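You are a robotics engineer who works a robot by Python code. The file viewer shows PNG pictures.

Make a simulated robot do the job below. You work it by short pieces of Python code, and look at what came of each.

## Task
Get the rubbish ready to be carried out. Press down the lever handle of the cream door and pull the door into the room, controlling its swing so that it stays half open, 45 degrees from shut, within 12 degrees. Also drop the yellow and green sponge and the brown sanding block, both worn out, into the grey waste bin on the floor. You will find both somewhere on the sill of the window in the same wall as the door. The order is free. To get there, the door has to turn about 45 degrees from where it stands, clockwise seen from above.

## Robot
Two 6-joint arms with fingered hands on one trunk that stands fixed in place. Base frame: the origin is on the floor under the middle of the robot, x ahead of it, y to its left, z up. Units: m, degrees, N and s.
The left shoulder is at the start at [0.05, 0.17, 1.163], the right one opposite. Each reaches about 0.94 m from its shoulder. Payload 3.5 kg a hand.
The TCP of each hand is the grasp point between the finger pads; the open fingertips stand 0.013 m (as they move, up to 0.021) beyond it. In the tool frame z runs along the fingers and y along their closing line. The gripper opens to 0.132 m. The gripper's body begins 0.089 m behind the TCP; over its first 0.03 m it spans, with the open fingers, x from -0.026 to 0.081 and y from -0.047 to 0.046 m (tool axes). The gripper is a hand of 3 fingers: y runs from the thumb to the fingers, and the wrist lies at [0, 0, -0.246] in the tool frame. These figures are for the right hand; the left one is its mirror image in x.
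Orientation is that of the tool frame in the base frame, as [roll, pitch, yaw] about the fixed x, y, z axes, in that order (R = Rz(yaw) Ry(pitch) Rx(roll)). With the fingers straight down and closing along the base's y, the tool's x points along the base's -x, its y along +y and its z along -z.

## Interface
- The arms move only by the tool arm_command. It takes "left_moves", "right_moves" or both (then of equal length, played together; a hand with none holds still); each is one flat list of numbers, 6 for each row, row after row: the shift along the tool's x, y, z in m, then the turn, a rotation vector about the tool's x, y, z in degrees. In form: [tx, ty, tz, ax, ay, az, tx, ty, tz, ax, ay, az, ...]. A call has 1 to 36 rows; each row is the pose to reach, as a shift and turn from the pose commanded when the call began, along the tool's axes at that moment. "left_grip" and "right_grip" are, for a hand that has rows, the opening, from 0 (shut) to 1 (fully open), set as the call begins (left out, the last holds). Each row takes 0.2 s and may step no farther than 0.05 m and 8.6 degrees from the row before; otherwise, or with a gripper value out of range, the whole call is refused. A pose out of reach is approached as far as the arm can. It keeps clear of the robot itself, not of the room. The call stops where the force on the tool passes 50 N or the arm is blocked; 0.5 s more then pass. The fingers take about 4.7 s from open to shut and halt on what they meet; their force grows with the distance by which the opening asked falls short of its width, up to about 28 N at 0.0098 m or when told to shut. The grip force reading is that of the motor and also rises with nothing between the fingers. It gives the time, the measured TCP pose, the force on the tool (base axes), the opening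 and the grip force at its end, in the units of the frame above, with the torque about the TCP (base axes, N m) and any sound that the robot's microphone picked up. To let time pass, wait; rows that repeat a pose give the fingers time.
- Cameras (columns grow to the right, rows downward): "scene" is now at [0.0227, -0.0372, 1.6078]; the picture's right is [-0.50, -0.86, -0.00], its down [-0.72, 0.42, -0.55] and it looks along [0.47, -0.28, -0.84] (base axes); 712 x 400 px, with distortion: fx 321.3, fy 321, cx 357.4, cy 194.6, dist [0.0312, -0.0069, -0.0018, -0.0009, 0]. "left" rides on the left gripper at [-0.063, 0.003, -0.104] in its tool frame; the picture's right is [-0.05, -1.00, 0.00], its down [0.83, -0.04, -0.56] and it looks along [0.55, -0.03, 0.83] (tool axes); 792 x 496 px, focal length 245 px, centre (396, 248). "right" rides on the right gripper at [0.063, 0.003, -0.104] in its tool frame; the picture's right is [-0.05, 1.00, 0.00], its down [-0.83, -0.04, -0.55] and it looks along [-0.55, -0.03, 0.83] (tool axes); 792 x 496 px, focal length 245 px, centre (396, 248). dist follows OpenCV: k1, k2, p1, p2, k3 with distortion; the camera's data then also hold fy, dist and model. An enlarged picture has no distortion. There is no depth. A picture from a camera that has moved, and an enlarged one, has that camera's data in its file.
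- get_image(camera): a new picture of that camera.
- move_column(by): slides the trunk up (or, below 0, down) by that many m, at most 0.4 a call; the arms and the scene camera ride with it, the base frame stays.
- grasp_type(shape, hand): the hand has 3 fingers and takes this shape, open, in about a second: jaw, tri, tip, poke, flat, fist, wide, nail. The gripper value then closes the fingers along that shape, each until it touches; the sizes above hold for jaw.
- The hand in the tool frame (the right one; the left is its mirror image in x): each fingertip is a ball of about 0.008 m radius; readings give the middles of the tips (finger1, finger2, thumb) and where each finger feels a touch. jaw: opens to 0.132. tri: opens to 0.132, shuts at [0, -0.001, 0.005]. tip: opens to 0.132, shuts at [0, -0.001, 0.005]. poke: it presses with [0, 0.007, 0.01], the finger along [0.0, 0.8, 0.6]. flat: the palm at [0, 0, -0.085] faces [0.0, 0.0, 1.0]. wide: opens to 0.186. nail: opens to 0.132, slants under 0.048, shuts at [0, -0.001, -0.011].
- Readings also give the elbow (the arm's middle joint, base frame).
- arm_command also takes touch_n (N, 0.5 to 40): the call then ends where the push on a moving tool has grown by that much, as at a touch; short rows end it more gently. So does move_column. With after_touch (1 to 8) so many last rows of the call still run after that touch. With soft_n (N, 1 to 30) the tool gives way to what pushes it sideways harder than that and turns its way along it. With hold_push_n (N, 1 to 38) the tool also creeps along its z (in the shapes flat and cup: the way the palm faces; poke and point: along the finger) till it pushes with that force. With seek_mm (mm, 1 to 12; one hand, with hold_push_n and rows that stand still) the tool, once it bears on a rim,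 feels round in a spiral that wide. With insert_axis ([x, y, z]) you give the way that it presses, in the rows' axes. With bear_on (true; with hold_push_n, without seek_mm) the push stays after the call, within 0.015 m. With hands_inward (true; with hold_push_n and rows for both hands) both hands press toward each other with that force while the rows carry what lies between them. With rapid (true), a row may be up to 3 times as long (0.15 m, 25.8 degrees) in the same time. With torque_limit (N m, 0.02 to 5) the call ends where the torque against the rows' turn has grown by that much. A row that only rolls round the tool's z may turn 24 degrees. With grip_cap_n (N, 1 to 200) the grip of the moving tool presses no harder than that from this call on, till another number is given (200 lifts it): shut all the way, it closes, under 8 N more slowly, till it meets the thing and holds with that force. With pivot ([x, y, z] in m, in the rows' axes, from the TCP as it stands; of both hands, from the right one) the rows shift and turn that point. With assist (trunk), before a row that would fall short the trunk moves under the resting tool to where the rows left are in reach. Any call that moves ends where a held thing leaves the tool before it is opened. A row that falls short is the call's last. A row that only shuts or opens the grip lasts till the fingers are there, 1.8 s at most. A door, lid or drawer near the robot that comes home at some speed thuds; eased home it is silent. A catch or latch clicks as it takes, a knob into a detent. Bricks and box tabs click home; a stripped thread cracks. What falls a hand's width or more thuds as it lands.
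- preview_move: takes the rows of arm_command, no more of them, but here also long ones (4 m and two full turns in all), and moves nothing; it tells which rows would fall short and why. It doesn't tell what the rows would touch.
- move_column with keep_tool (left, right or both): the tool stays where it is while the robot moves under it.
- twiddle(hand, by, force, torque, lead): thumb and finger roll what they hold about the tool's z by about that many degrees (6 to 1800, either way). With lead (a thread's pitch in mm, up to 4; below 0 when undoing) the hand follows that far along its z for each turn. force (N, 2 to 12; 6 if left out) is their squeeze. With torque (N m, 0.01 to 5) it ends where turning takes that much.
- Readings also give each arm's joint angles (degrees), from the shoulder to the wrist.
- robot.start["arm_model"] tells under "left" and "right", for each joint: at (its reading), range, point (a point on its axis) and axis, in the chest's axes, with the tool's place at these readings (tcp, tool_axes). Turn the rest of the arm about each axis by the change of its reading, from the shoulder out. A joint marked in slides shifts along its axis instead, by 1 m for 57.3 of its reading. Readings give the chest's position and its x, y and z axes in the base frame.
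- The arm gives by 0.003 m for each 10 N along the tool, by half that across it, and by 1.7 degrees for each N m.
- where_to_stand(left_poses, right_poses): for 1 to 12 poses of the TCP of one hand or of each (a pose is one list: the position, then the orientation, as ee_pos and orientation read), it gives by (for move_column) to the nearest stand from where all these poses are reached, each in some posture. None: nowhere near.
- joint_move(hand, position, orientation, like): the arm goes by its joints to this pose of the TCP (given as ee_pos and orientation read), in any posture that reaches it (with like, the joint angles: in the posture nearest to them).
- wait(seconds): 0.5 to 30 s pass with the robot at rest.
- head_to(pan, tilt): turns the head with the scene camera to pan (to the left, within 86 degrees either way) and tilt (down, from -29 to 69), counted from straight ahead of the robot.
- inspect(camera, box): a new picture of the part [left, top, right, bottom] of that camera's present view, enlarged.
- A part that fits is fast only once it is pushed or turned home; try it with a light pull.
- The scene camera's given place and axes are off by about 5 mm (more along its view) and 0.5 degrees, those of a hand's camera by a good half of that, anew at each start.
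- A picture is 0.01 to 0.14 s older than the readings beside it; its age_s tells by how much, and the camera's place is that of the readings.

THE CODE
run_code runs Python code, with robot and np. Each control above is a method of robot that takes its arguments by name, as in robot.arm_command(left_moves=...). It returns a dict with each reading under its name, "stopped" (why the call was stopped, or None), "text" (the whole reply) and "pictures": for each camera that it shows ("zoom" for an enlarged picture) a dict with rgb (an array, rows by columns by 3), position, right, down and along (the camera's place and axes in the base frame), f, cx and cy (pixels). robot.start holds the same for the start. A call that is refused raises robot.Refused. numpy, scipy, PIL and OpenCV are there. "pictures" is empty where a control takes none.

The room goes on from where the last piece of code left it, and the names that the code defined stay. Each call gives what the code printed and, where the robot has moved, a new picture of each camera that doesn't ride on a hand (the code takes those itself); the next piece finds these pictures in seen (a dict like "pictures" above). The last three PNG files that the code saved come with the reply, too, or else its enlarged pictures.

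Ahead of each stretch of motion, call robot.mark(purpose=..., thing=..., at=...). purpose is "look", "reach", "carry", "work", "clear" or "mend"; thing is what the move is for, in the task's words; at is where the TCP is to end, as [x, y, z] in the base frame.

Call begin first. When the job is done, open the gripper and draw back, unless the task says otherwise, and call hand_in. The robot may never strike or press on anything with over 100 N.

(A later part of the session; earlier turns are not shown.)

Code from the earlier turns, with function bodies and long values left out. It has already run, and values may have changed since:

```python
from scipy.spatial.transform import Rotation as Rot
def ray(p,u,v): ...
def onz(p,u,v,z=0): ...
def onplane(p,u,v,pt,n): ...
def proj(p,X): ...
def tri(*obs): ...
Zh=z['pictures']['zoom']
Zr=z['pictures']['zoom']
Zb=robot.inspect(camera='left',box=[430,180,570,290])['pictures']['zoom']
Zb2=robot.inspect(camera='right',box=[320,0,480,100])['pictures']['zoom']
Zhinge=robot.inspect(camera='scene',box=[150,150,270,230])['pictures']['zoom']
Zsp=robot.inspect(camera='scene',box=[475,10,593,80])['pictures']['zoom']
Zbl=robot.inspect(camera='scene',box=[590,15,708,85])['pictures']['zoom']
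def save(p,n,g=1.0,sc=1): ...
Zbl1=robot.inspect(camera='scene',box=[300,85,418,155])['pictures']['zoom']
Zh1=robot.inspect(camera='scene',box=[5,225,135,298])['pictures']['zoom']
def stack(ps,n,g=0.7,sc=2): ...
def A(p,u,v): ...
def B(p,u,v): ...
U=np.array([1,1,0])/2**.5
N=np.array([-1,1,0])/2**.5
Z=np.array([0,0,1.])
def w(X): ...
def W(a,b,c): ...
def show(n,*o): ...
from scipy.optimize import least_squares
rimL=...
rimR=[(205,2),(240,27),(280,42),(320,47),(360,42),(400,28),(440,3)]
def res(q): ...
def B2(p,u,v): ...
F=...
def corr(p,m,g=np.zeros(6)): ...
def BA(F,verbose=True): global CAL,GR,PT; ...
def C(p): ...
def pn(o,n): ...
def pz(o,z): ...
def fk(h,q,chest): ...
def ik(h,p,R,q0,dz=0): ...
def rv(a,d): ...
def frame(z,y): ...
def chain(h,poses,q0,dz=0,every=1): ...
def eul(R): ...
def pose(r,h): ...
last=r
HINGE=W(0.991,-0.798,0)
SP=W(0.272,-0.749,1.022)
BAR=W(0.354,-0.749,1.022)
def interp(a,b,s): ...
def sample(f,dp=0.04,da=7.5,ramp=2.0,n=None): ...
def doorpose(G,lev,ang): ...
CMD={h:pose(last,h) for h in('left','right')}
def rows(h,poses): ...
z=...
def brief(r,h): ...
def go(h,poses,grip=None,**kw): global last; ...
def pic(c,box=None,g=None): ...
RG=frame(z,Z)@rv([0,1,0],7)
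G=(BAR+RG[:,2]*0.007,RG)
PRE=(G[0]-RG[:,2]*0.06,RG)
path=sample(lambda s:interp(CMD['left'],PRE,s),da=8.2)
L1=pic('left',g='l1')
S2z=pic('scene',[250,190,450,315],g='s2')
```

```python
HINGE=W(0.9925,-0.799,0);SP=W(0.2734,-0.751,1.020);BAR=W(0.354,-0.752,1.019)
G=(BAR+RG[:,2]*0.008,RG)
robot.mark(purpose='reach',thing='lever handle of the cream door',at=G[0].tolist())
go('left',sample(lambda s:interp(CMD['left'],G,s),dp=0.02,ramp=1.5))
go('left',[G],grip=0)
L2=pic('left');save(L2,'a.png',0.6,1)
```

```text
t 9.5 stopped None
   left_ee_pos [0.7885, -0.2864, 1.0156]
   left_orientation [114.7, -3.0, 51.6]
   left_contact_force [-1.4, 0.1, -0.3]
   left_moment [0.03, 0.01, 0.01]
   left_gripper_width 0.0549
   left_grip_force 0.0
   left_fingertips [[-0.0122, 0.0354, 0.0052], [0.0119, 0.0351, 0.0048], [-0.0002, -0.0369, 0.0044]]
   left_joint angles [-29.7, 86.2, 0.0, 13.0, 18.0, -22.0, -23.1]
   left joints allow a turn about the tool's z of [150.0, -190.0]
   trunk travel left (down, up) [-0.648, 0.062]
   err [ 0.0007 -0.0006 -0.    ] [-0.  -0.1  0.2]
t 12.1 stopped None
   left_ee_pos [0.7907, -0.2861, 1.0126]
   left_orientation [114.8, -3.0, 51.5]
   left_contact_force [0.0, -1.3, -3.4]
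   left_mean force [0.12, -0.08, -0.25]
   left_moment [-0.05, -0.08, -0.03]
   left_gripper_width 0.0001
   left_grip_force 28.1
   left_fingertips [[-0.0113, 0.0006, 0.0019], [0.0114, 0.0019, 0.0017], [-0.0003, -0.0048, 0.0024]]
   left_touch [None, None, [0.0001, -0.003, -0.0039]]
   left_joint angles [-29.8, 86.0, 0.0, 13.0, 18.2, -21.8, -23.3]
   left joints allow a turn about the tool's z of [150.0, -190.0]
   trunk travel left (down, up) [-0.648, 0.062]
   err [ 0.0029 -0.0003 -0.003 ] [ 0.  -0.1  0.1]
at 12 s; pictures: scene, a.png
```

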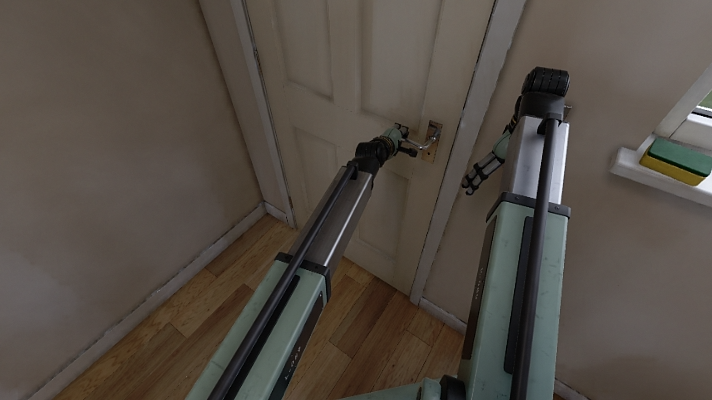

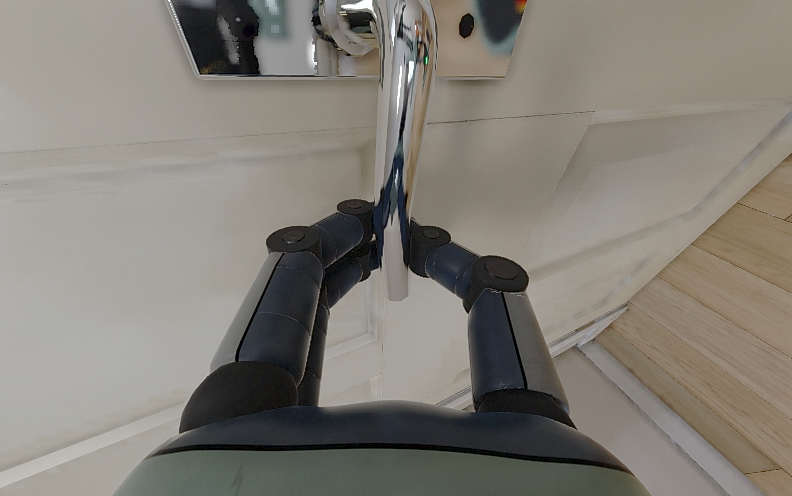

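```python
print(last['text'])
print(robot.preview_move(left_moves=[0]*6)['text'])
pm,Rm=pose(last,'left')
print([pm+Rm@np.array(t) for t in last['left_fingertips']])
for n,(u,v),x in[('dip',(354,205),-.021),('pip',(293,236),-.023),('tdip',(430,234),-.010),('tpip',(500,269),-.012)]:
    print(n,Rm.T@(onplane(C(L2),u,v,pm+Rm[:,0]*x,Rm[:,0])-pm))
print('bar',Rm.T@(BAR-pm))
a=pic('left',[300,170,500,300]);save(a,'a.png',0.5,1)
b=pic('scene',[360,108,470,170]);save(b,'b.png',0.55,2)
```

```text
clock: 12.1
left_ee_pos: [0.7907, -0.2861, 1.0126]
left_orientation: [114.8, -3.0, 51.5]
left_contact_force: [0.0, -1.3, -3.4]
left_mean force: [0.12, -0.08, -0.25]
left_moment: [-0.05, -0.08, -0.03]
left_gripper_width: 0.0001
left_grip_force: 28.1
left_shape: jaw
left_fingertips: [[-0.0113, 0.0006, 0.0019], [0.0114, 0.0019, 0.0017], [-0.0003, -0.0048, 0.0024]]
left_touch: [-, -, [0.0001, -0.003, -0.0039]]
left_joint angles: [-29.8, 86.0, 0.0, 13.0, 18.2, -21.8, -23.3]
left_elbow: [0.5264, -0.1, 1.1262]
right_ee_pos: [0.5081, -0.4399, 1.0745]
right_orientation: [179.9, -0.1, 179.9]
right_contact_force: [-0.7, 0.3, -0.1]
right_mean force: [0.09, 0.0, -0.09]
right_moment: [-0.01, 0.0, 0.01]
right_gripper_width: 0.1321
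right_grip_force: 0.1
right_shape: jaw
right_fingertips: [[0.0121, 0.074, 0.0049], [-0.0123, 0.074, 0.0053], [-0.0003, -0.0756, 0.0036]]
right_joint angles: [30.4, 106.7, 0.0, 7.6, 0.0, -106.7, -120.4]
right_elbow: [0.4236, -0.39, 1.2907]
left joints allow a turn about the tool's z of: [150.0, -190.0]
trunk travel left (down, up): [-0.648, 0.062]
chest position: [0.0012, -0.0021, 1.1612]
chest axes: [[1.0, 0.0, -0.001], [0.0, 1.0, 0.0011], [0.001, -0.0011, 1.0]]
head pan, tilt: [-10.0, 48.0]
every row is in reach
left fingertips at the last pose, as now bent (base frame): [[0.783, -0.296, 1.016], [0.798, -0.278, 1.018], [0.789, -0.285, 1.012]]
[array([ 0.7852, -0.2962,  1.0118]), array([ 0.7996, -0.2787,  1.0142]), array([ 0.7908, -0.2862,  1.0072])]
dip [-0.021   0.018  -0.0092]
pip [-0.023   0.0331 -0.0398]
tdip [-0.01   -0.0161 -0.0123]
tpip [-0.012  -0.0381 -0.0385]
bar [-0.0014  0.0018 -0.0115]
at 12 s; pictures: scene, a.png, b.png
```

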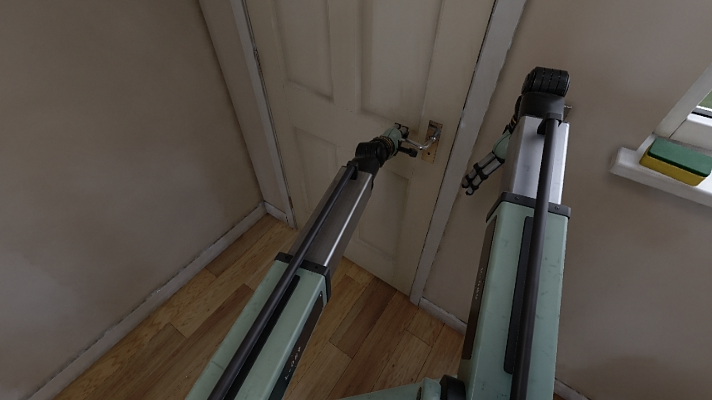

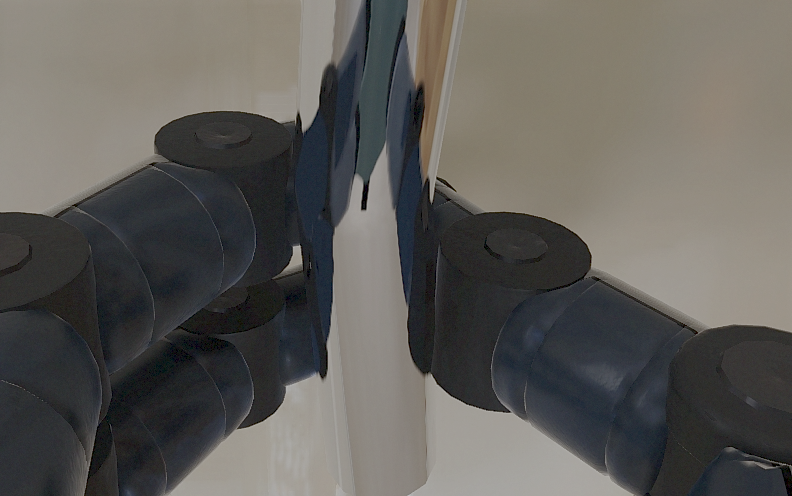

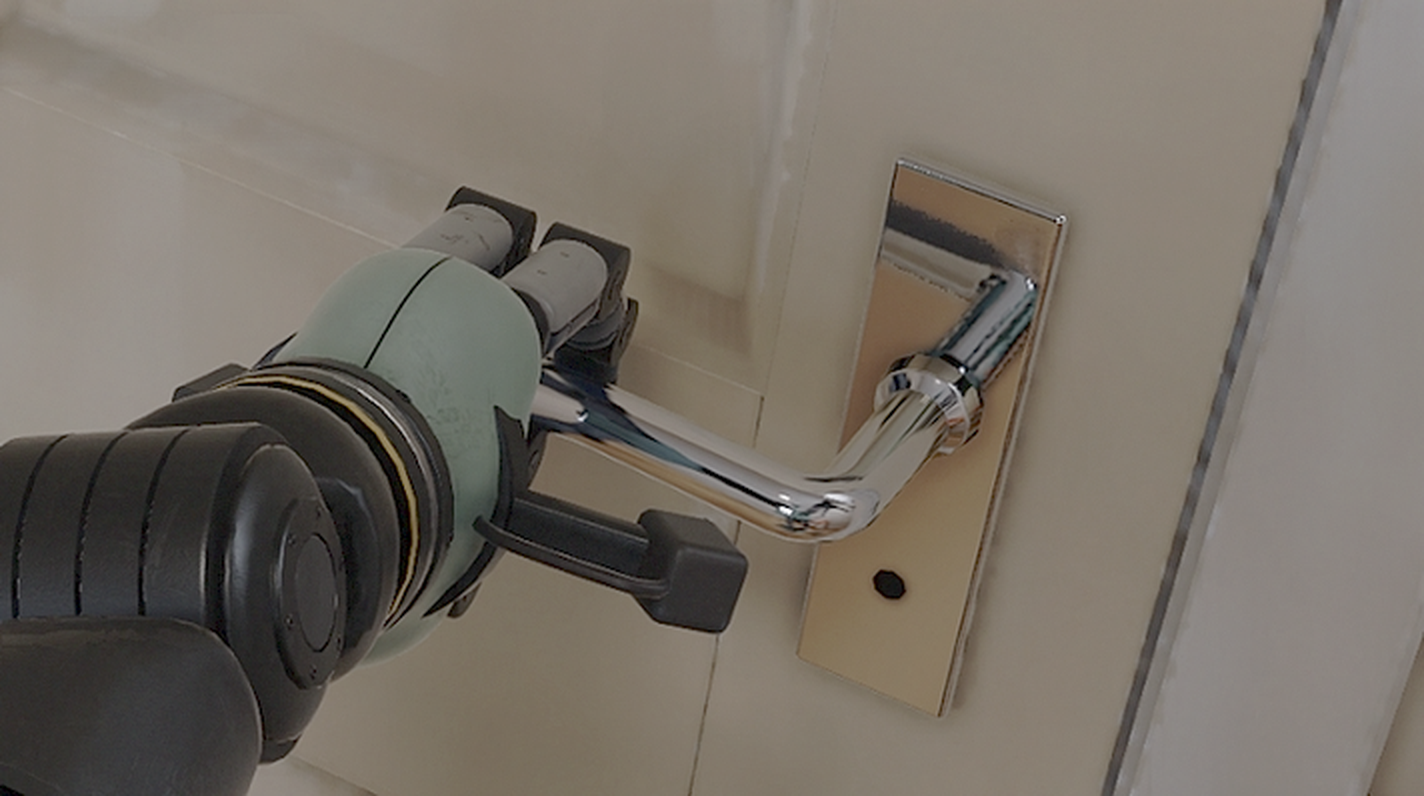

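```python
def Gt(d):
    R=rv(U,-d);return BAR+R@(G[0]-BAR),R@G[1]
print(Gt(10)[1][:,2])
path=sample(lambda s:doorpose(Gt(8*min(1,2*s)),40*s,0),dp=0.005,da=3.5,ramp=1.5)
chain('left',path,last['left_joint angles'],every=4)
assert Gt(10)[1][2,2]>G[1][2,2]
robot.mark(purpose='work',thing='lever handle of the cream door',at=path[-1][0].tolist())
r=go('left',path,touch_n=32)
L3=pic('left');save(L3,'a.png',0.6,1)
b=pic('scene',[360,108,470,170]);save(b,'b.png',0.55,2)
```

```text
[ 0.7641 -0.5917 -0.2569]
0 [ 0.788 -0.286  1.014] [-29.6  85.9   0.   12.9  20.3 -21.9 -24.5] step 2 
4 [ 0.786 -0.288  0.998] [-28.1  83.1   0.   12.9  43.4 -19.5 -35.5] step 6 
8 [ 0.781 -0.293  0.981] [-27.4  80.8   0.   13.1  61.3 -20.3 -40.8] step 3 
12 [ 0.774 -0.3    0.966] [-26.8  79.2   0.   13.4  70.6 -23.7 -37.8] step 2 
13 [ 0.773 -0.301  0.965] [-26.8  79.1   0.   13.4  71.3 -24.  -37.4] step 1 
t 15.4 stopped None
   left_ee_pos [0.7736, -0.2994, 0.9663]
   left_orientation [112.2, 37.7, 53.7]
   left_contact_force [1.9, -0.1, 1.7]
   left_moment [0.08, 0.01, -0.07]
   left_gripper_width 0.0003
   left_grip_force 3.3
   left_fingertips [[-0.0126, 0.0055, 0.0046], [0.0123, 0.0072, 0.005], [-0.0002, -0.004, 0.0011]]
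   left_touch [None, [0.0137, 0.0259, -0.0305], None]
   left_joint angles [-26.7, 79.2, 0.0, 13.4, 71.2, -23.7, -37.2]
   left joints allow a turn about the tool's z of [130.0, -210.0]
   trunk travel left (down, up) [-0.648, 0.062]
   err [0.0005 0.0017 0.0013] [-0.1 -0.   0.3]
at 16 s; pictures: scene, a.png, b.png
```

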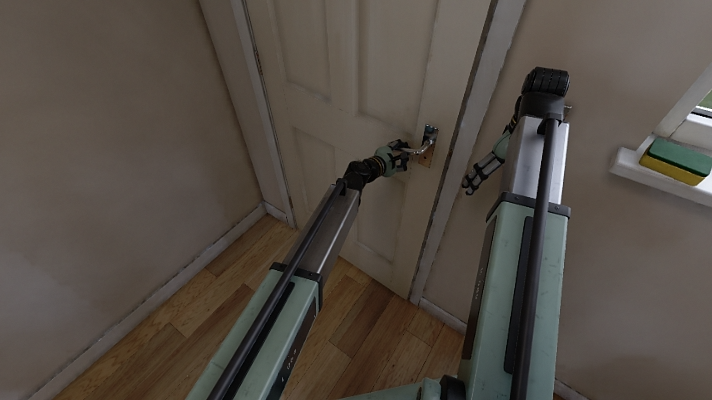

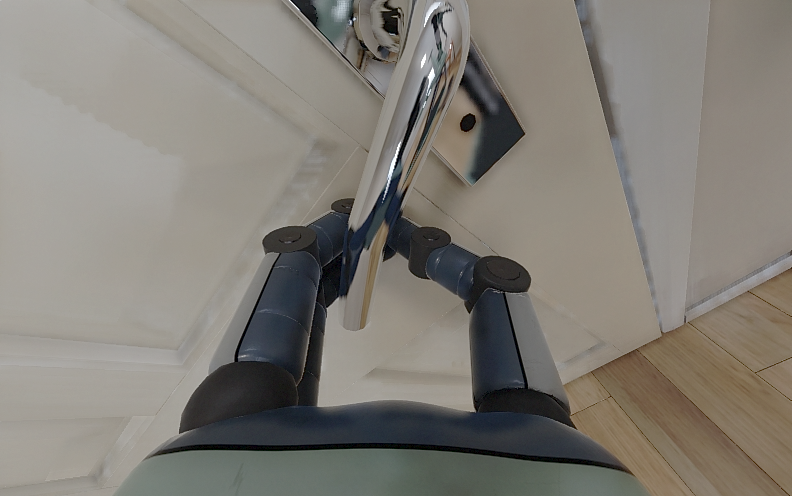

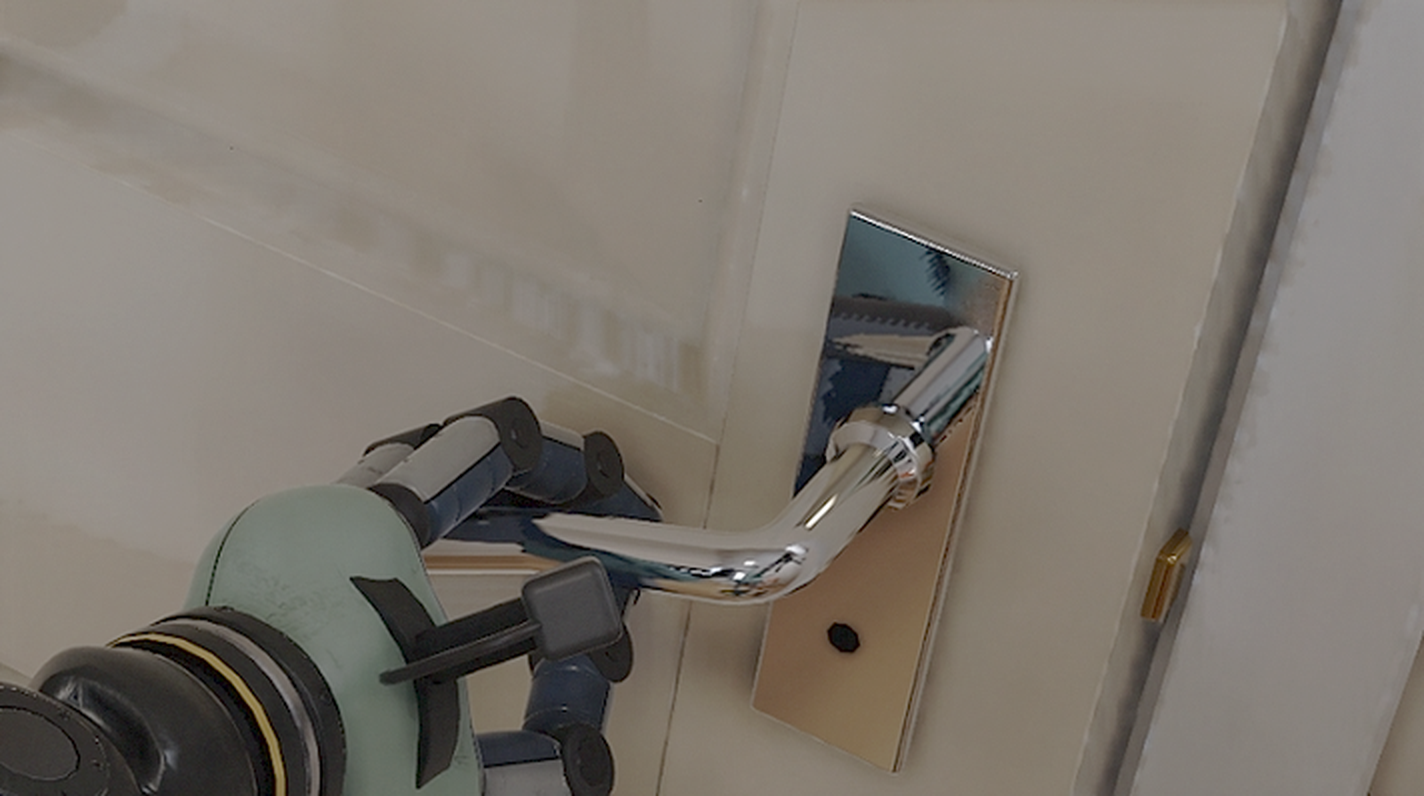

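```python
def doorang(p,u,v,name):
    X=onz(C(p),u,v,PT[name][2]);a=(X-HINGE)[:2];b0=(PT[name]-HINGE)[:2]
    return round(float(np.degrees(np.arctan2(a[0]*b0[1]-a[1]*b0[0],a@b0))),2),round(float(np.linalg.norm(a)-np.linalg.norm(b0)),4)
print(doorang(b,843/2,637/2,'key'))
def sm(x): x=np.clip(x,0,1);return x*x*(3-2*x)
t=np.linspace(0,36,721);v=np.minimum(sm(t/7),sm((36-t)/13));x=np.r_[0,np.cumsum(v[1:]+v[:-1])];x/=x[-1]
angs=45*x[20::20]
path=[doorpose(Gt(8*(1-sm((a-18)/25))),40*(1-sm((a-4)/16)),a) for a in angs]
chain('left',path,last['left_joint angles'],every=5)
robot.mark(purpose='work',thing='cream door',at=path[-1][0].tolist())
r=go('left',path)
L4=pic('left');save(L4,'a.png',0.6,1)
S4=pic('scene');save(S4,'b.png',0.6,2)
```

```text
(1.95, -0.0)
0 [ 0.773 -0.301  0.965] [-26.7  79.1   0.   13.4  71.3 -24.1 -37.5] step 0 
5 [ 0.741 -0.262  0.965] [-23.3  78.4   0.   11.3  75.2 -31.2 -43.6] step 3 
10 [ 0.702 -0.17   0.994] [-15.7  80.3   0.    7.3  73.  -39.8 -68.2] step 7 
15 [ 0.666 -0.08   1.017] [ -5.4  81.7   0.    4.7  74.5 -53.1 -89.6] step 4 
20 [0.64  0.013 1.016] [  6.5  83.3   0.    5.1  70.3 -73.  -93.5] step 4 
25 [0.629 0.106 1.016] [ 16.5  85.2   0.    7.4  65.7 -90.3 -98.6] step 3 
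30 [0.629 0.165 1.016] [  21.7   85.7    0.     9.6   63.9  -99.9 -102.7] step 1 
35 [0.629 0.177 1.016] [  22.6   85.8    0.    10.1   63.6 -101.7 -103.5] step 0 
t 23.5 stopped None
   left_ee_pos [0.6303, 0.1759, 1.014]
   left_orientation [114.6, -2.9, 6.6]
   left_contact_force [-1.7, -1.1, -5.1]
   left_moment [-0.08, -0.03, 0.03]
   left_gripper_width 0.0019
   left_grip_force 12.1
   left_fingertips [[-0.0126, 0.0034, 0.0029], [0.0123, 0.0036, 0.003], [-0.0001, -0.005, 0.0007]]
   left_touch [None, None, [0.0013, -0.0031, -0.0047]]
   left_joint angles [22.5, 85.6, 0.0, 10.0, 63.7, -101.3, -103.5]
   left joints allow a turn about the tool's z of [60.0, -270.0]
   trunk travel left (down, up) [-0.648, 0.062]
   heard thud
   err [ 0.001  -0.0007 -0.0016] [-0.2  0.   0.2]
at 23 s; pictures: scene, a.png, b.png
```

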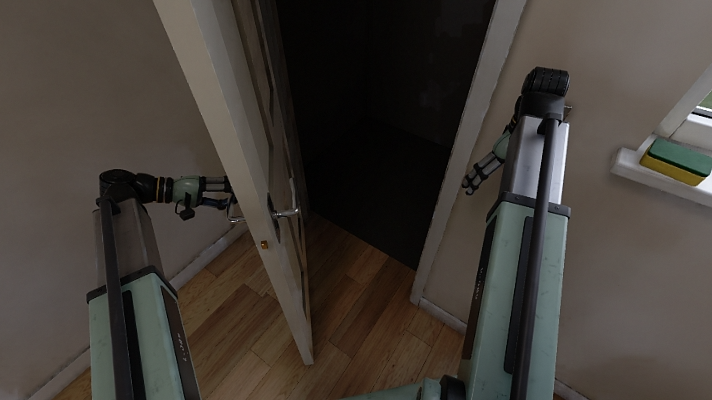

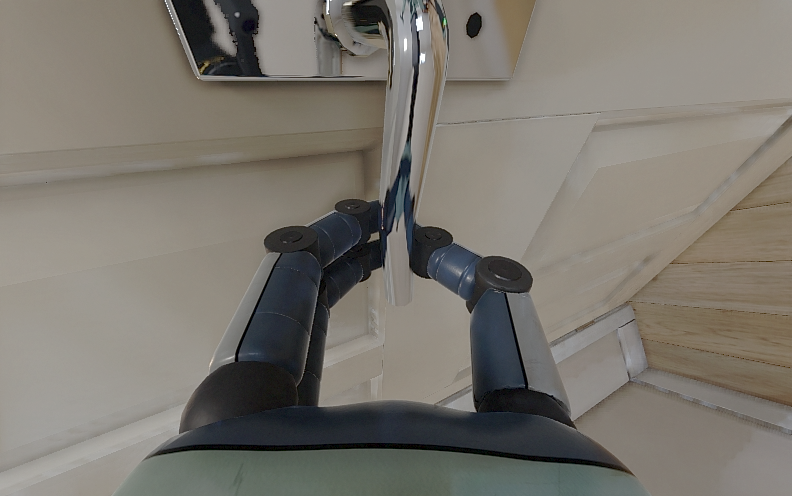

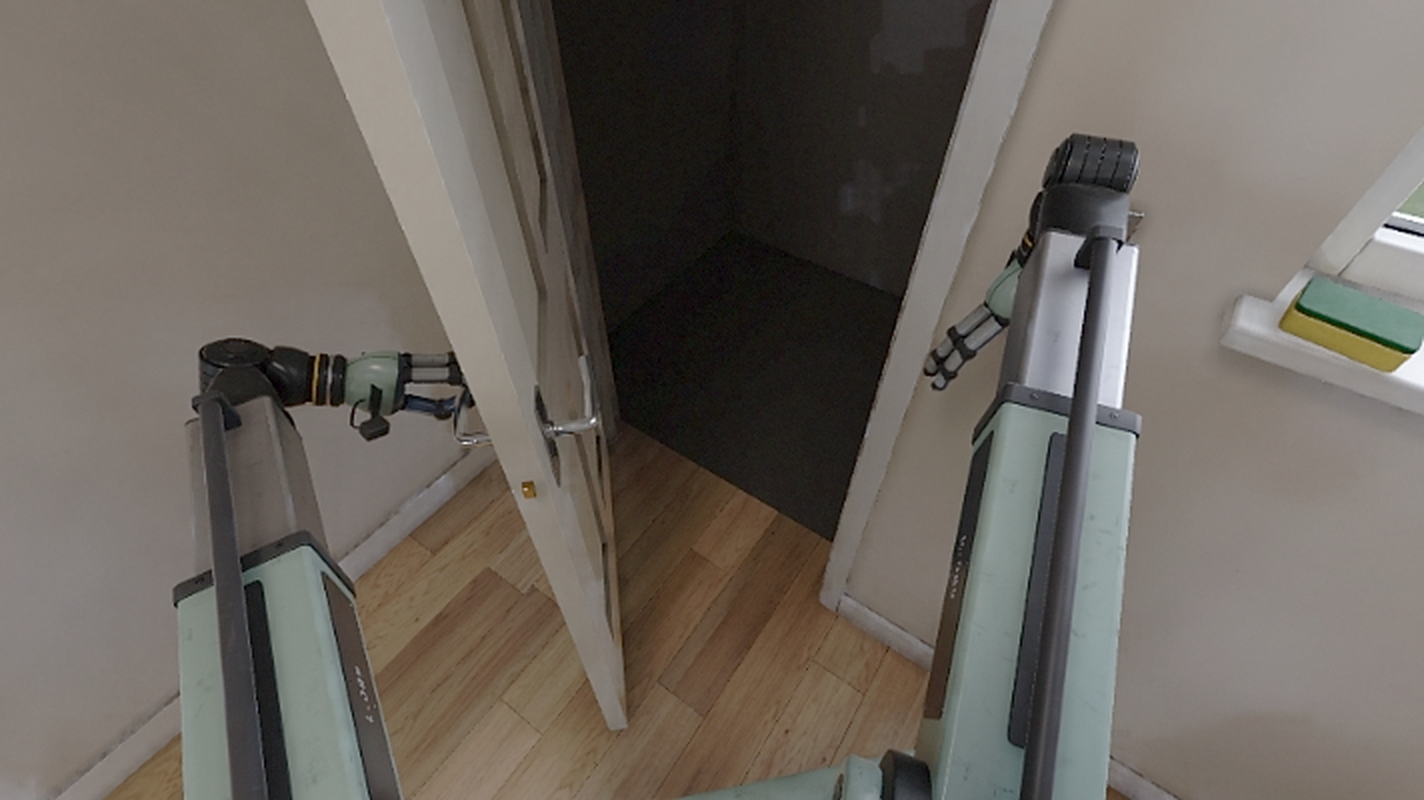

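```python
print('angle',doorang(S4,609/2,729/2,'dcorner'))
E=CMD['left']
def f(s):
    p=E[0]-E[1][:,2]*0.13*s+np.array([-0.03,0,0])*s**3
    return p,rv(Z,22*sm((s-0.15)/0.85))@E[1]
path=sample(f,dp=0.025,da=5)
chain('left',path,last['left_joint angles'],every=2)
robot.mark(purpose='clear',thing='lever handle of the cream door',at=path[-1][0].tolist())
r=go('left',[E],grip=0.42)
assert r['left_gripper_width']>0.045
r=go('left',path,grip=0.6)
S5=pic('scene');Z5=pic('scene',[250,320,370,388]);save(Z5,'a.png',0.6,1)
```

```text
angle (45.78, -0.0028)
0 [0.629 0.182 1.018] [  23.1   86.     0.    10.2   63.5 -102.2 -103.5] step 1 
2 [0.623 0.217 1.034] [  26.7   87.6    0.    10.    63.8 -103.5 -102.4] step 2 
4 [0.613 0.246 1.048] [ 30.5  88.9   0.    8.4  64.6 -99.5 -98.9] step 2 
6 [0.597 0.277 1.063] [ 34.7  90.3   0.    6.6  65.1 -96.1 -95.7] step 2 
8 [0.583 0.294 1.07 ] [ 37.   91.2   0.    6.2  65.1 -97.1 -95.3] step 1 
t 25.5 stopped None
   left_ee_pos [0.6305, 0.1757, 1.0142]
   left_orientation [114.6, -2.9, 6.6]
   left_contact_force [0.3, -0.5, 0.1]
   left_mean force [-0.4, -0.23, -2.39]
   left_moment [-0.01, 0.02, -0.01]
   left_gripper_width 0.0582
   left_grip_force 0.0
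   left_fingertips [[-0.0126, 0.0375, 0.0055], [0.0124, 0.037, 0.0063], [0.0003, -0.0383, 0.0042]]
   left_joint angles [22.5, 85.6, 0.0, 10.1, 63.7, -101.3, -103.4]
   left joints allow a turn about the tool's z of [60.0, -270.0]
   trunk travel left (down, up) [-0.648, 0.062]
   err [ 0.0012 -0.0009 -0.0014] [-0.2  0.   0.2]
t 27.8 stopped None
   left_ee_pos [0.582, 0.2948, 1.0691]
   left_orientation [114.9, -3.0, 28.3]
   left_contact_force [0.1, 0.2, -0.4]
   left_moment [0.01, 0.01, 0.01]
   left_gripper_width 0.0781
   left_grip_force 0.0
   left_fingertips [[-0.0122, 0.0481, 0.0062], [0.0117, 0.0475, 0.0055], [0.0005, -0.0481, 0.004]]
   left_joint angles [37.0, 91.1, 0.0, 6.2, 65.1, -97.1, -95.3]
   left joints allow a turn about the tool's z of [70.0, -260.0]
   trunk travel left (down, up) [-0.648, 0.062]
   err [-0.0014  0.0012 -0.0011] [ 0.1 -0.  -0. ]
at 28 s; pictures: scene, a.png
```

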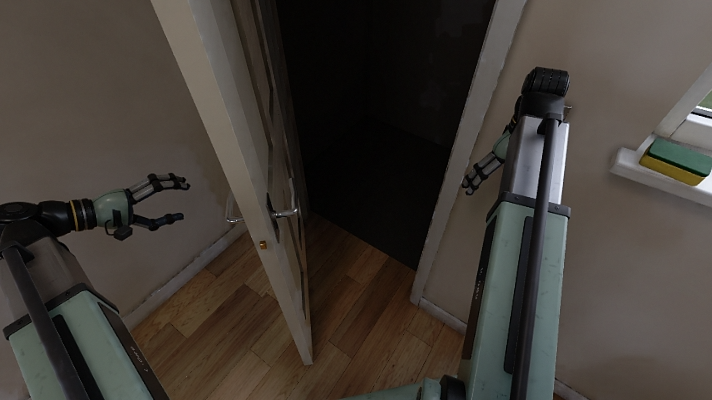

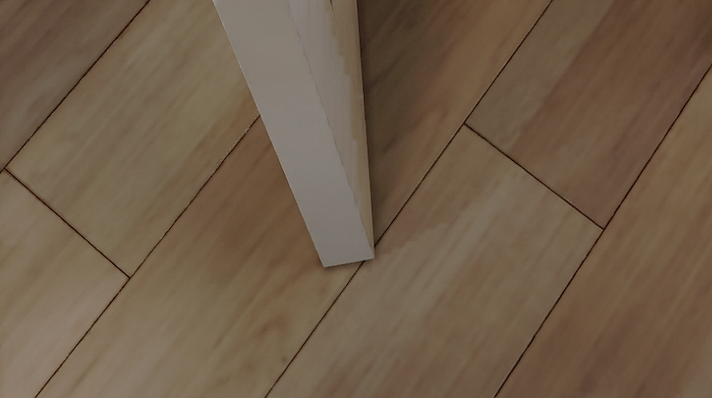

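```python
print('door',doorang(Z5,324,267,'dcorner'))
zs=1.183
print('sponge bottom',[pz(A(Zsp,*q),zs) for q in[(412,512),(915,635)]])
sp=np.array([pz(A(Zsp,*q),1.214) for q in[(474,360),(997,482),(1026,305),(522,197)]]);print(sp,sp.mean(0))
def handpts(op):
    y=op/2+0.008;pts=[]
    for x,sg in((.012,1),(-.012,1),(0,-1)):
        pts+=[('tip',[x,sg*y,.005],.008),('dip',[x,sg*(y+.009),-.014],.010),('pip',[x,sg*(.033+.55*y),-.046],.012),('mcp',[x,sg*.033,-.089],.013)]
    pts+=[('palm',[0,.02,-.11],.029),('palm',[0,-.02,-.11],.029),('cam',[.069,.003,-.112],.02),('w1',[0,0,-.16],.037),('w2',[0,0,-.2],.04),('w3',[0,0,-.246],.055)]
    return pts
BOX=dict(wall=([-.158,-1.2,0],[.2,-.798,3]),low=([-2,-1.2,0],[.2,-.798,1.18]),sill=([-1.2,-1.2,1.15],[-.13,-.743,1.183]),win=([-2,-1.2,0],[0,-.888,3]),switch=([-.08,-.8,1.15],[.08,-.78,1.33]))
def clear(poses,op):
    best={}
    for i,(p,R) in enumerate(poses):
        for n,x,rr in handpts(op):
            X=w(p+R@np.array(x))
            for k,(lo,hi) in BOX.items():
                d=np.linalg.norm(X-np.clip(X,lo,hi))-rr
                if k not in best or d<best[k][0]: best[k]=(round(float(d),4),n,i)
    print(best)
def bez(P,s):
    P=[np.array(p,float) for p in P]
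    while len(P)>1: P=[a+(b-a)*s for a,b in zip(P,P[1:])]
    return P[0]
def spongegrasp(c,yaw,tilt=6,lean=18):
    S=rv(Z,yaw)@N;Lx=rv(Z,yaw)@U
    R=frame(-Z,-S)@rv([1,0,0],-tilt)@rv([0,1,0],lean)
    return c-Lx*0.005-R[:,2]*0.005,R
GS=spongegrasp(W(*sp.mean(0)[:2],zs+0.0155),-9.3);print([w(GS[1][:,i]) for i in range(3)])
PS=(GS[0]-GS[1][:,2]*0.06+N*0.008,GS[1])
CMD['right']=pose(robot.start,'right');a0=CMD['right']
path=sample(lambda s:(bez([a0[0],W(-.02,-.62,1.2),W(-.25,-.62,1.31),PS[0]],s),interp(a0,PS,s)[1]),da=8.2)
BOX['sponge']=([-.27,-.82,1.18],[-.165,-.74,1.214])
q=chain('right',path+[GS],last['right_joint angles'],every=3)
clear(path,0.132);clear(path,0.09);clear([GS],0.09)
print(robot.preview_move(right_moves=rows('right',path+[GS]))['text'])
```

```text
door (45.79, 0.0014)
sponge bottom [array([-0.1649, -0.7552,  1.183 ]), array([-0.2574, -0.74  ,  1.183 ])]
[[-0.1645 -0.7558  1.214 ]
 [-0.2569 -0.7409  1.214 ]
 [-0.2666 -0.8023  1.214 ]
 [-0.1737 -0.8157  1.214 ]] [-0.2154 -0.7787  1.214 ]
[array([ 0.9438, -0.1218,  0.3073]), array([-0.1607, -0.9814,  0.1045]), array([ 0.2889, -0.148 , -0.9458])]
0 [ 0.503 -0.44   1.08 ] [  30.9  107.2    0.     7.6    0.3 -107.4 -118.7] step 2 
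3 [ 0.461 -0.457  1.135] [  36.8  113.2    0.     7.6    4.2 -114.9 -101.4] step 6 
4 [ 0.444 -0.468  1.154] [  39.6  115.2    0.     7.7    5.7 -117.3  -95.5] step 6 BAD [5]
5 [ 0.427 -0.48   1.172] [  42.6  117.     0.     8.     7.2 -119.5  -89.7] step 6 BAD [5]
6 [ 0.411 -0.494  1.19 ] [  45.7  118.6    0.     8.3    8.8 -121.3  -84. ] step 6 BAD [5]
7 [ 0.395 -0.51   1.205] [  49.   119.9    0.     8.7   10.4 -122.9  -78.2] step 6 BAD [5]
8 [ 0.38  -0.526  1.22 ] [  52.2  121.     0.     9.3   12.  -124.1  -72.5] step 6 BAD [5]
9 [ 0.367 -0.544  1.233] [  55.2  121.7    0.     9.9   13.5 -124.9  -66.6] step 6 BAD [5]
10 [ 0.355 -0.562  1.245] [  58.1  122.2    0.    10.5   14.9 -125.4  -60.6] step 6 BAD [5]
11 [ 0.346 -0.581  1.254] [  60.6  122.5    0.    11.2   16.3 -125.4  -54.4] step 6 BAD [5]
12 [ 0.339 -0.6    1.262] [  62.8  122.5    0.    11.9   17.5 -125.1  -48. ] step 6 BAD [5]
13 [ 0.334 -0.619  1.268] [  64.7  122.3    0.    12.6   18.6 -124.4  -41.3] step 7 BAD [5]
14 [ 0.333 -0.638  1.271] [  66.   121.9    0.    13.3   19.5 -123.3  -34.3] step 7 BAD [5]
15 [ 0.336 -0.656  1.272] [  66.9  121.3    0.    14.    20.2 -121.8  -27.1] step 7 BAD [5]
16 [ 0.342 -0.674  1.271] [  67.3  120.5    0.    14.6   20.7 -119.9  -19.6] step 7 BAD [5]
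17 [ 0.353 -0.691  1.267] [  67.2  119.5    0.    15.2   20.9 -117.6  -11.8] step 8 BAD [5]
18 [ 0.364 -0.703  1.262] [  66.8  118.7    0.    15.6   20.9 -115.7   -5.8] step 6 BAD [5]
20 [ 0.393 -0.706  1.203] [  64.6  113.8    0.    14.8   20.  -110.    -3.7] step 5 
{'wall': (0.0357, 'dip', 14), 'low': (0.0644, 'dip', 0), 'sill': (0.0683, 'tip', 19), 'win': (0.0369, 'dip', 19), 'switch': (0.0552, 'pip', 0), 'sponge': (0.0389, 'tip', 19)}
{'wall': (0.0451, 'cam', 19), 'low': (0.0691, 'tip', 19), 'sill': (0.0661, 'tip', 19), 'win': (0.0575, 'dip', 19), 'switch': (0.0569, 'w3', 0), 'sponge': (0.0351, 'tip', 19)}
{'wall': (0.0209, 'cam', 0), 'low': (0.0124, 'tip', 0), 'sill': (0.0094, 'tip', 0), 'win': (0.0406, 'dip', 0), 'switch': (0.0898, 'cam', 0), 'sponge': (0.0004, 'tip', 0)}
right hand would fall short: row 5, 6, 7, 8, 9, 10, 11, 12, 13, 14, 15, 16, 17, 18, 19 (row 5: joint 5 at its end (1 is at the shoulder); short by 0.019 m and 5.0 degrees; another posture of the arm reaches the last pose; with assist the robot looks for a place from which the rows are in reach)
right fingertips at the last pose, as now bent (base frame): [[0.446, -0.757, 1.21], [0.428, -0.771, 1.203], [0.35, -0.644, 1.192]]
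at 28 s; pictures: scene
```

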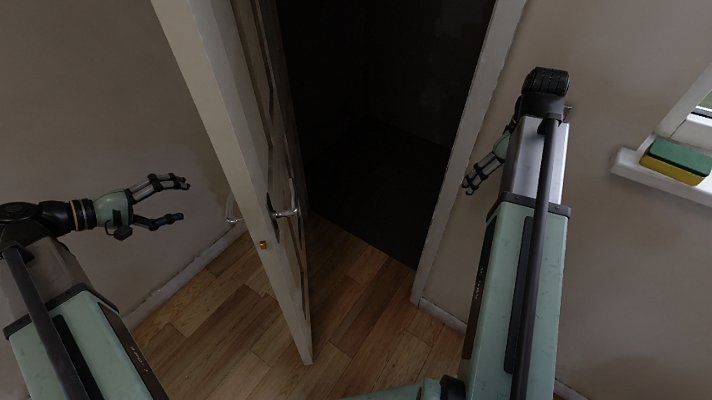

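```python
GS=spongegrasp(W(*sp.mean(0)[:2],zs+0.0155),-9.3,tilt=7)
PS=(GS[0]+Z*0.055-U*0.012+N*0.008,rv(U,-5)@GS[1])
print(w(PS[1][:,2]))
path=sample(lambda s:(bez([a0[0],W(-.03,-.65,1.2),W(-.23,-.64,1.28),PS[0]],s),rv(U,-18*4*s*(1-s))@interp(a0,PS,s)[1]),da=8.2)
q=chain('right',path+[GS],last['right_joint angles'],every=2)
clear(path,0.132);clear(path,0.09);clear([GS],0.09)
print(robot.preview_move(right_moves=rows('right',path+[GS]))['text'])
```

```text
[ 0.2862 -0.246  -0.9261]
0 [ 0.504 -0.441  1.079] [  30.9  107.2    0.     7.4    0.2 -106.5 -118.9] step 1 
2 [ 0.483 -0.455  1.112] [  34.1  111.5    0.     6.3    1.8 -105.6 -109.1] step 6 
4 [ 0.456 -0.477  1.147] [  39.4  116.     0.     5.4    5.  -105.2  -98.5] step 5 
6 [ 0.427 -0.503  1.179] [  45.9  119.7    0.     5.1    9.5 -105.3  -88.5] step 5 
8 [ 0.399 -0.534  1.207] [  53.   122.1    0.     5.4   14.8 -105.9  -78.2] step 5 
10 [ 0.376 -0.567  1.229] [  59.5  123.2    0.     6.3   19.7 -106.6  -67.2] step 6 
12 [ 0.359 -0.601  1.246] [  64.4  123.2    0.     7.7   23.3 -107.3  -55.1] step 6 
14 [ 0.351 -0.634  1.257] [  67.4  122.4    0.     9.5   25.2 -107.9  -41.9] step 7 
16 [ 0.354 -0.666  1.261] [  68.3  121.1    0.    11.4   25.2 -108.4  -27.6] step 7 
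18 [ 0.367 -0.695  1.261] [  67.6  119.5    0.    13.6   23.6 -109.1  -12.7] step 8 
20 [ 0.378 -0.709  1.258] [  66.6  118.5    0.    14.7   22.3 -109.6   -5. ] step 2 
21 [ 0.393 -0.706  1.203] [  64.6  113.9    0.    14.6   20.1 -109.2   -4. ] step 5 
{'wall': (0.0254, 'dip', 15), 'low': (0.0631, 'dip', 0), 'sill': (0.0616, 'dip', 4), 'win': (0.0312, 'dip', 20), 'switch': (0.0543, 'dip', 11), 'sponge': (0.0398, 'tip', 20)}
{'wall': (0.0422, 'tip', 16), 'low': (0.0728, 'tip', 20), 'sill': (0.0562, 'tip', 20), 'win': (0.0515, 'dip', 20), 'switch': (0.0598, 'w3', 0), 'sponge': (0.0274, 'tip', 20)}
{'wall': (0.0221, 'cam', 0), 'low': (0.0133, 'tip', 0), 'sill': (0.0103, 'tip', 0), 'win': (0.0411, 'dip', 0), 'switch': (0.0897, 'cam', 0), 'sponge': (0.0004, 'tip', 0)}
every row is in reach
right fingertips at the last pose, as now bent (base frame): [[0.446, -0.757, 1.212], [0.428, -0.771, 1.204], [0.351, -0.644, 1.191]]
at 28 s; pictures: scene
```

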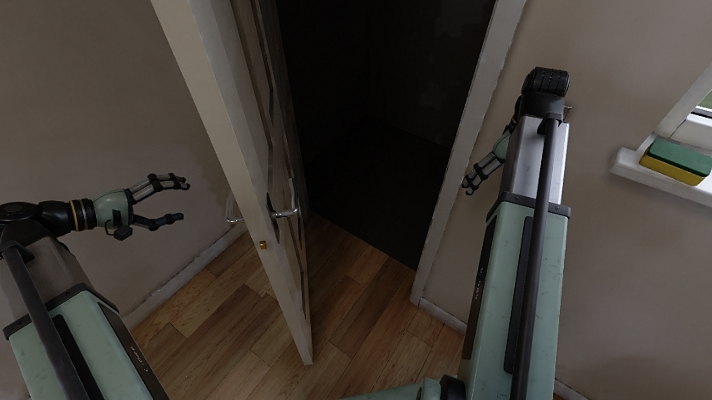

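```python
robot.mark(purpose='look',thing='yellow and green sponge',at=a0[0].tolist())
robot.head_to(pan=-52,tilt=45)
S6=pic('scene',g='s6')
print(proj(C(S6),[W(*sp.mean(0)),W(-.449,-.813,1.213)]))
robot.mark(purpose='reach',thing='yellow and green sponge',at=PS[0].tolist())
r=go('right',path,grip=0.088/0.132)
R1=pic('right',g='r1');save(R1,'a.png',0.7,2)
print(proj(C(R1),[W(*x) for x in sp]+[PT['reveal'],PT['sillc'],PT['frame']])*2)
save(S6,'b.png',0.7,1)
```

```text
[[390.9862 104.634 ]
 [474.7777  92.9796]]
t 34.6 stopped None
   right_ee_pos [0.3788, -0.7076, 1.2587]
   right_orientation [167.4, -18.3, 39.8]
   right_contact_force [-0.4, 0.2, -0.2]
   right_moment [0.02, -0.01, -0.02]
   right_gripper_width 0.0879
   right_grip_force 0.1
   right_fingertips [[0.0125, 0.0516, 0.0054], [-0.0126, 0.0519, 0.0051], [-0.0002, -0.054, 0.0038]]
   right_joint angles [66.6, 118.6, 0.0, 14.8, 22.2, -109.7, -5.1]
   right joints allow a turn about the tool's z of [170.0, -160.0]
   trunk travel left (down, up) [-0.648, 0.062]
   err [0.0003 0.0015 0.0005] [-0.1  0.1  0.2]
[[ 672.4501  228.7327]
 [ 702.2412  531.3008]
 [ 875.4401  512.848 ]
 [ 869.7814  227.2441]
 [ 786.0391  212.2807]
 [ 624.6936  171.5578]
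 [1025.6763  311.4407]]
at 35 s; pictures: scene, a.png, b.png
```

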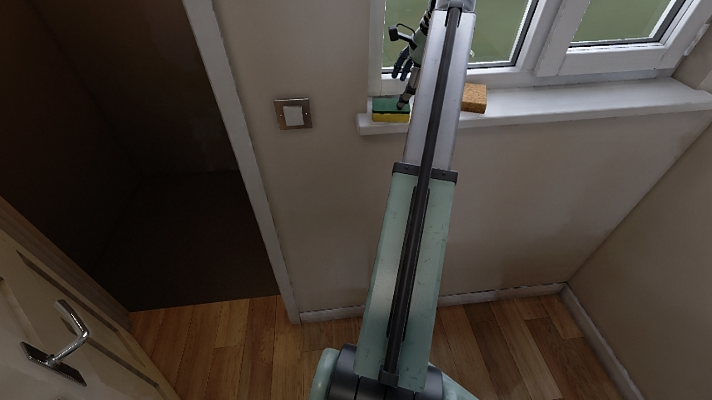

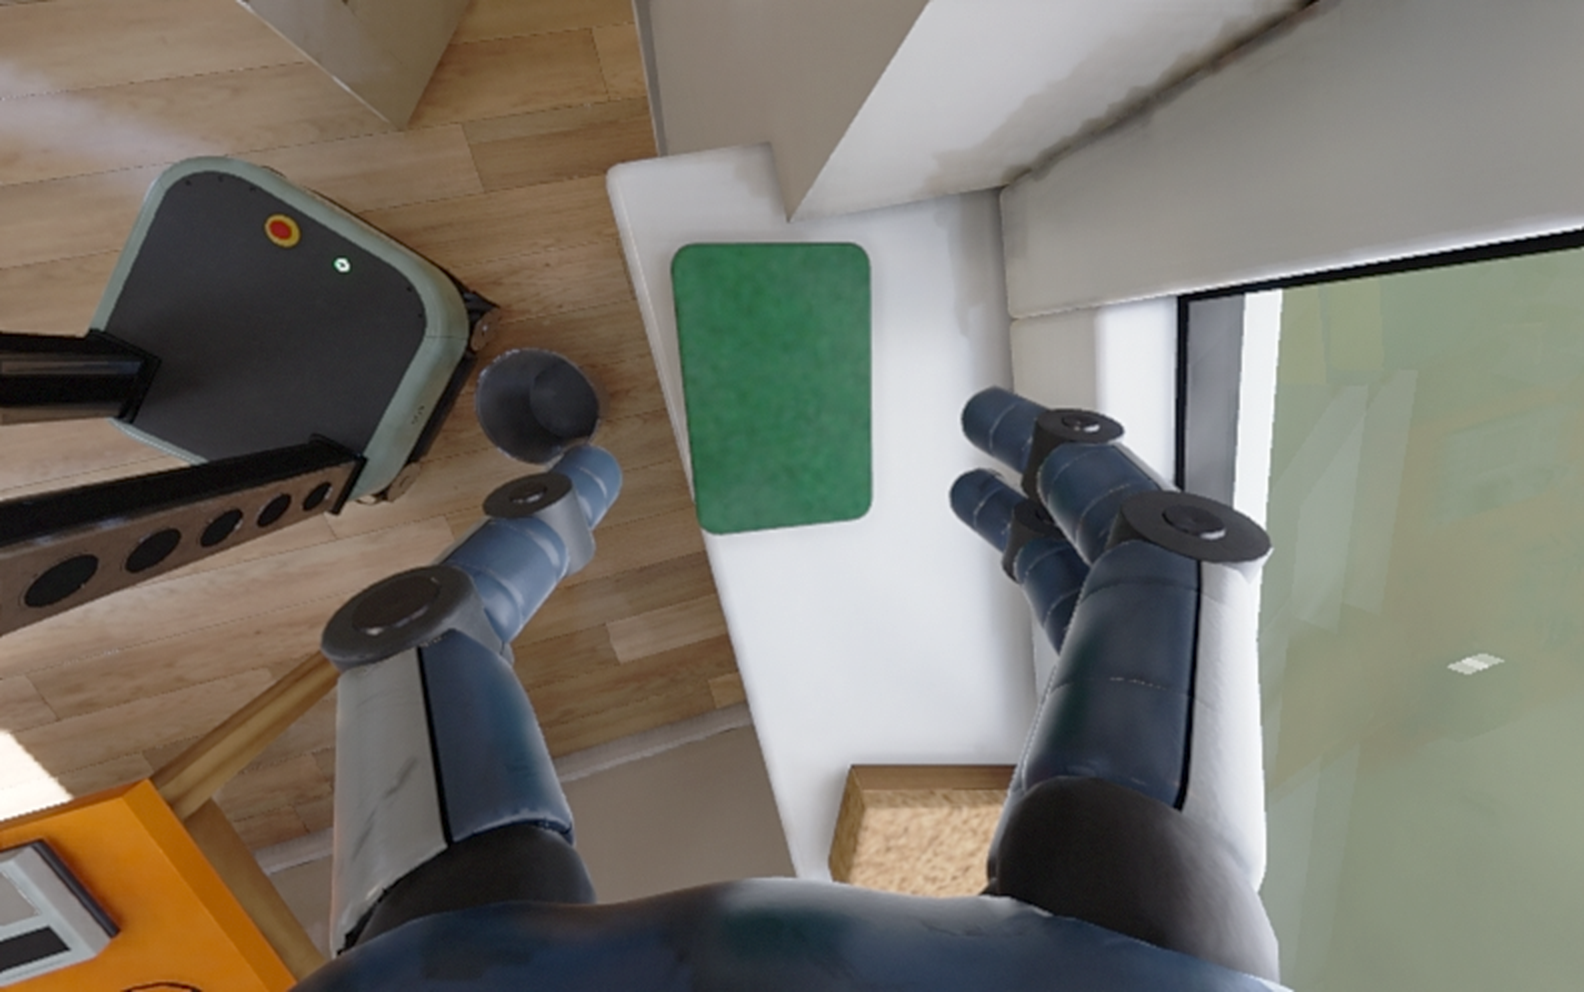

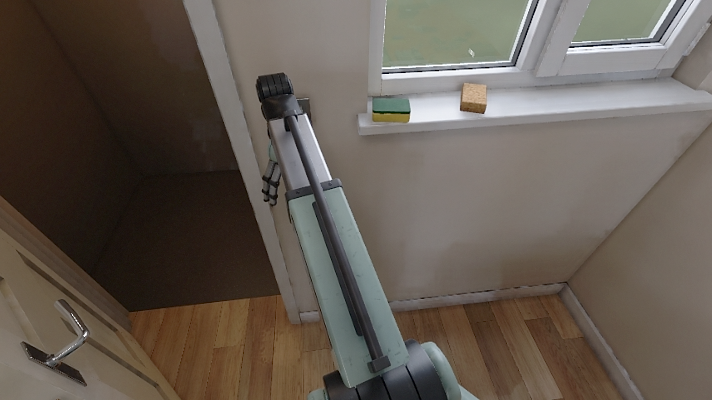

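```python
F['reveal'].append(A(R1,790,220));F['frame'].append(A(R1,1011,319))
F['blb']=[A(Zbl,438,565),B(Zbl1,549,1363),A(R1,850,765)]
BA(F,False)
for n in('reveal','frame','blb'): print(n,w(PT[n]))
sp=np.array([w(tri(A(C(Zsp),*a),A(C(R1),*b))[0]) for a,b in zip([(474,360),(997,482),(1026,305),(522,197)],[(669,243),(700,536),(873,516),(870,242)])]);print(sp,sp.mean(0))
zs=PT['reveal'][2]
for zt in(zs+.026,zs+.028,zs+.03): print('block top',np.array([pz(A(Zbl,*q),zt) for q in[(538,432),(908,552),(1003,275),(661,170)]]))
print([pz(A(Zbl,*q),zs) for q in[(436,565),(800,690)]])
rimR1=[(476,400),(486,368),(525,348),(570,360),(597,392),(598,425),(575,452),(535,464),(495,445)]
def res(q):
    return [np.linalg.norm(onz(C(p),u/k,v/k,q[2])[:2]-q[:2])-q[3] for p,L,k in((Zb,rimL,1),(Zb2,rimR,1),(R1,rimR1,2)) for u,v in L]
o=least_squares(res,[.17,-.45,.28,.11]);print('bin',o.x,np.abs(o.fun).max());BIN=o.x
print('table corner',onz(C(R1),150/2,780/2,0.75))
```

```text
cost 13.722665736401225 71
reveal [-0.1587 -0.7987  1.1822]
frame [-0.209  -0.8815  1.1867]
blb [-0.4035 -0.7782  1.1831]
[[-0.1656 -0.754   1.2147]
 [-0.2572 -0.7396  1.2145]
 [-0.2669 -0.8016  1.2142]
 [-0.1753 -0.8161  1.2134]] [-0.2162 -0.7778  1.2142]
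block top [[-0.4054 -0.7824  1.2082]
 [-0.4627 -0.7607  1.2082]
 [-0.502  -0.8605  1.2082]
 [-0.4459 -0.8826  1.2082]]
block top [[-0.4034 -0.7787  1.2102]
 [-0.4604 -0.7571  1.2102]
 [-0.4996 -0.8564  1.2102]
 [-0.4438 -0.8785  1.2102]]
block top [[-0.4015 -0.7751  1.2122]
 [-0.4582 -0.7535  1.2122]
 [-0.4971 -0.8523  1.2122]
 [-0.4416 -0.8743  1.2122]]
[array([-0.4039, -0.7792,  1.1822]), array([-0.4623, -0.7564,  1.1822])]
bin [ 0.1522 -0.447   0.2623  0.1182] 0.004709406734219143
table corner [-0.3792 -0.3768  0.75  ]
at 35 s; pictures: none, as the robot has not moved
```

```python
GS=spongegrasp(W(*sp.mean(0)[:2],1.1975),-9.0,tilt=6)
clear([GS],0.088);clear([GS],0.06)
robot.mark(purpose='reach',thing='yellow and green sponge',at=GS[0].tolist())
a=CMD['right']
r=go('right',sample(lambda s:interp(a,GS,s),dp=0.02,ramp=1.5))
assert r['stopped'] is None
r=go('right',[GS],grip=0,grip_cap_n=9)
R2=pic('right');save(R2,'a.png',0.7,1)
b=pic('scene',[330,50,460,140]);save(b,'b.png',0.7,1)
```

```text
{'wall': (0.0222, 'cam', 0), 'low': (0.0112, 'tip', 0), 'sill': (0.0082, 'tip', 0), 'win': (0.0424, 'dip', 0), 'switch': (0.0907, 'cam', 0), 'sponge': (-0.0013, 'tip', 0)}
{'wall': (0.0222, 'cam', 0), 'low': (0.0098, 'tip', 0), 'sill': (0.003, 'tip', 0), 'win': (0.0521, 'pip', 0), 'switch': (0.0907, 'cam', 0), 'sponge': (-0.008, 'tip', 0)}
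t 35.9 stopped None
   right_ee_pos [0.3909, -0.7044, 1.2029]
   right_orientation [173.7, -18.0, 38.0]
   right_contact_force [-0.4, -0.2, -0.1]
   right_moment [0.04, 0.05, -0.01]
   right_gripper_width 0.0879
   right_grip_force 0.0
   right_fingertips [[0.0125, 0.0516, 0.0054], [-0.0126, 0.0519, 0.0051], [-0.0002, -0.054, 0.0038]]
   right_joint angles [64.7, 113.9, 0.0, 14.7, 20.2, -110.2, -3.9]
   right joints allow a turn about the tool's z of [170.0, -160.0]
   trunk travel left (down, up) [-0.648, 0.062]
   err [-0.0006  0.002   0.0007] [ 0.1 -0.1  0.1]
t 40.8 stopped None
   right_ee_pos [0.3908, -0.7043, 1.2034]
   right_orientation [173.6, -18.2, 37.9]
   right_contact_force [-0.3, -0.5, 1.7]
   right_mean force [0.11, -0.31, 0.86]
   right_moment [0.01, -0.03, 0.02]
   right_gripper_width 0.0355
   right_grip_force 8.7
   right_fingertips [[0.0121, 0.0039, 0.004], [-0.0119, 0.0056, 0.0053], [-0.0002, -0.0456, 0.0038]]
   right_joint angles [64.7, 113.9, 0.0, 14.7, 20.2, -110.2, -3.9]
   right joints allow a turn about the tool's z of [170.0, -160.0]
   trunk travel left (down, up) [-0.648, 0.062]
   err [-0.0007  0.0021  0.0012] [ 0.1 -0.3 -0.1]
at 41 s; pictures: scene, a.png, b.png
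```

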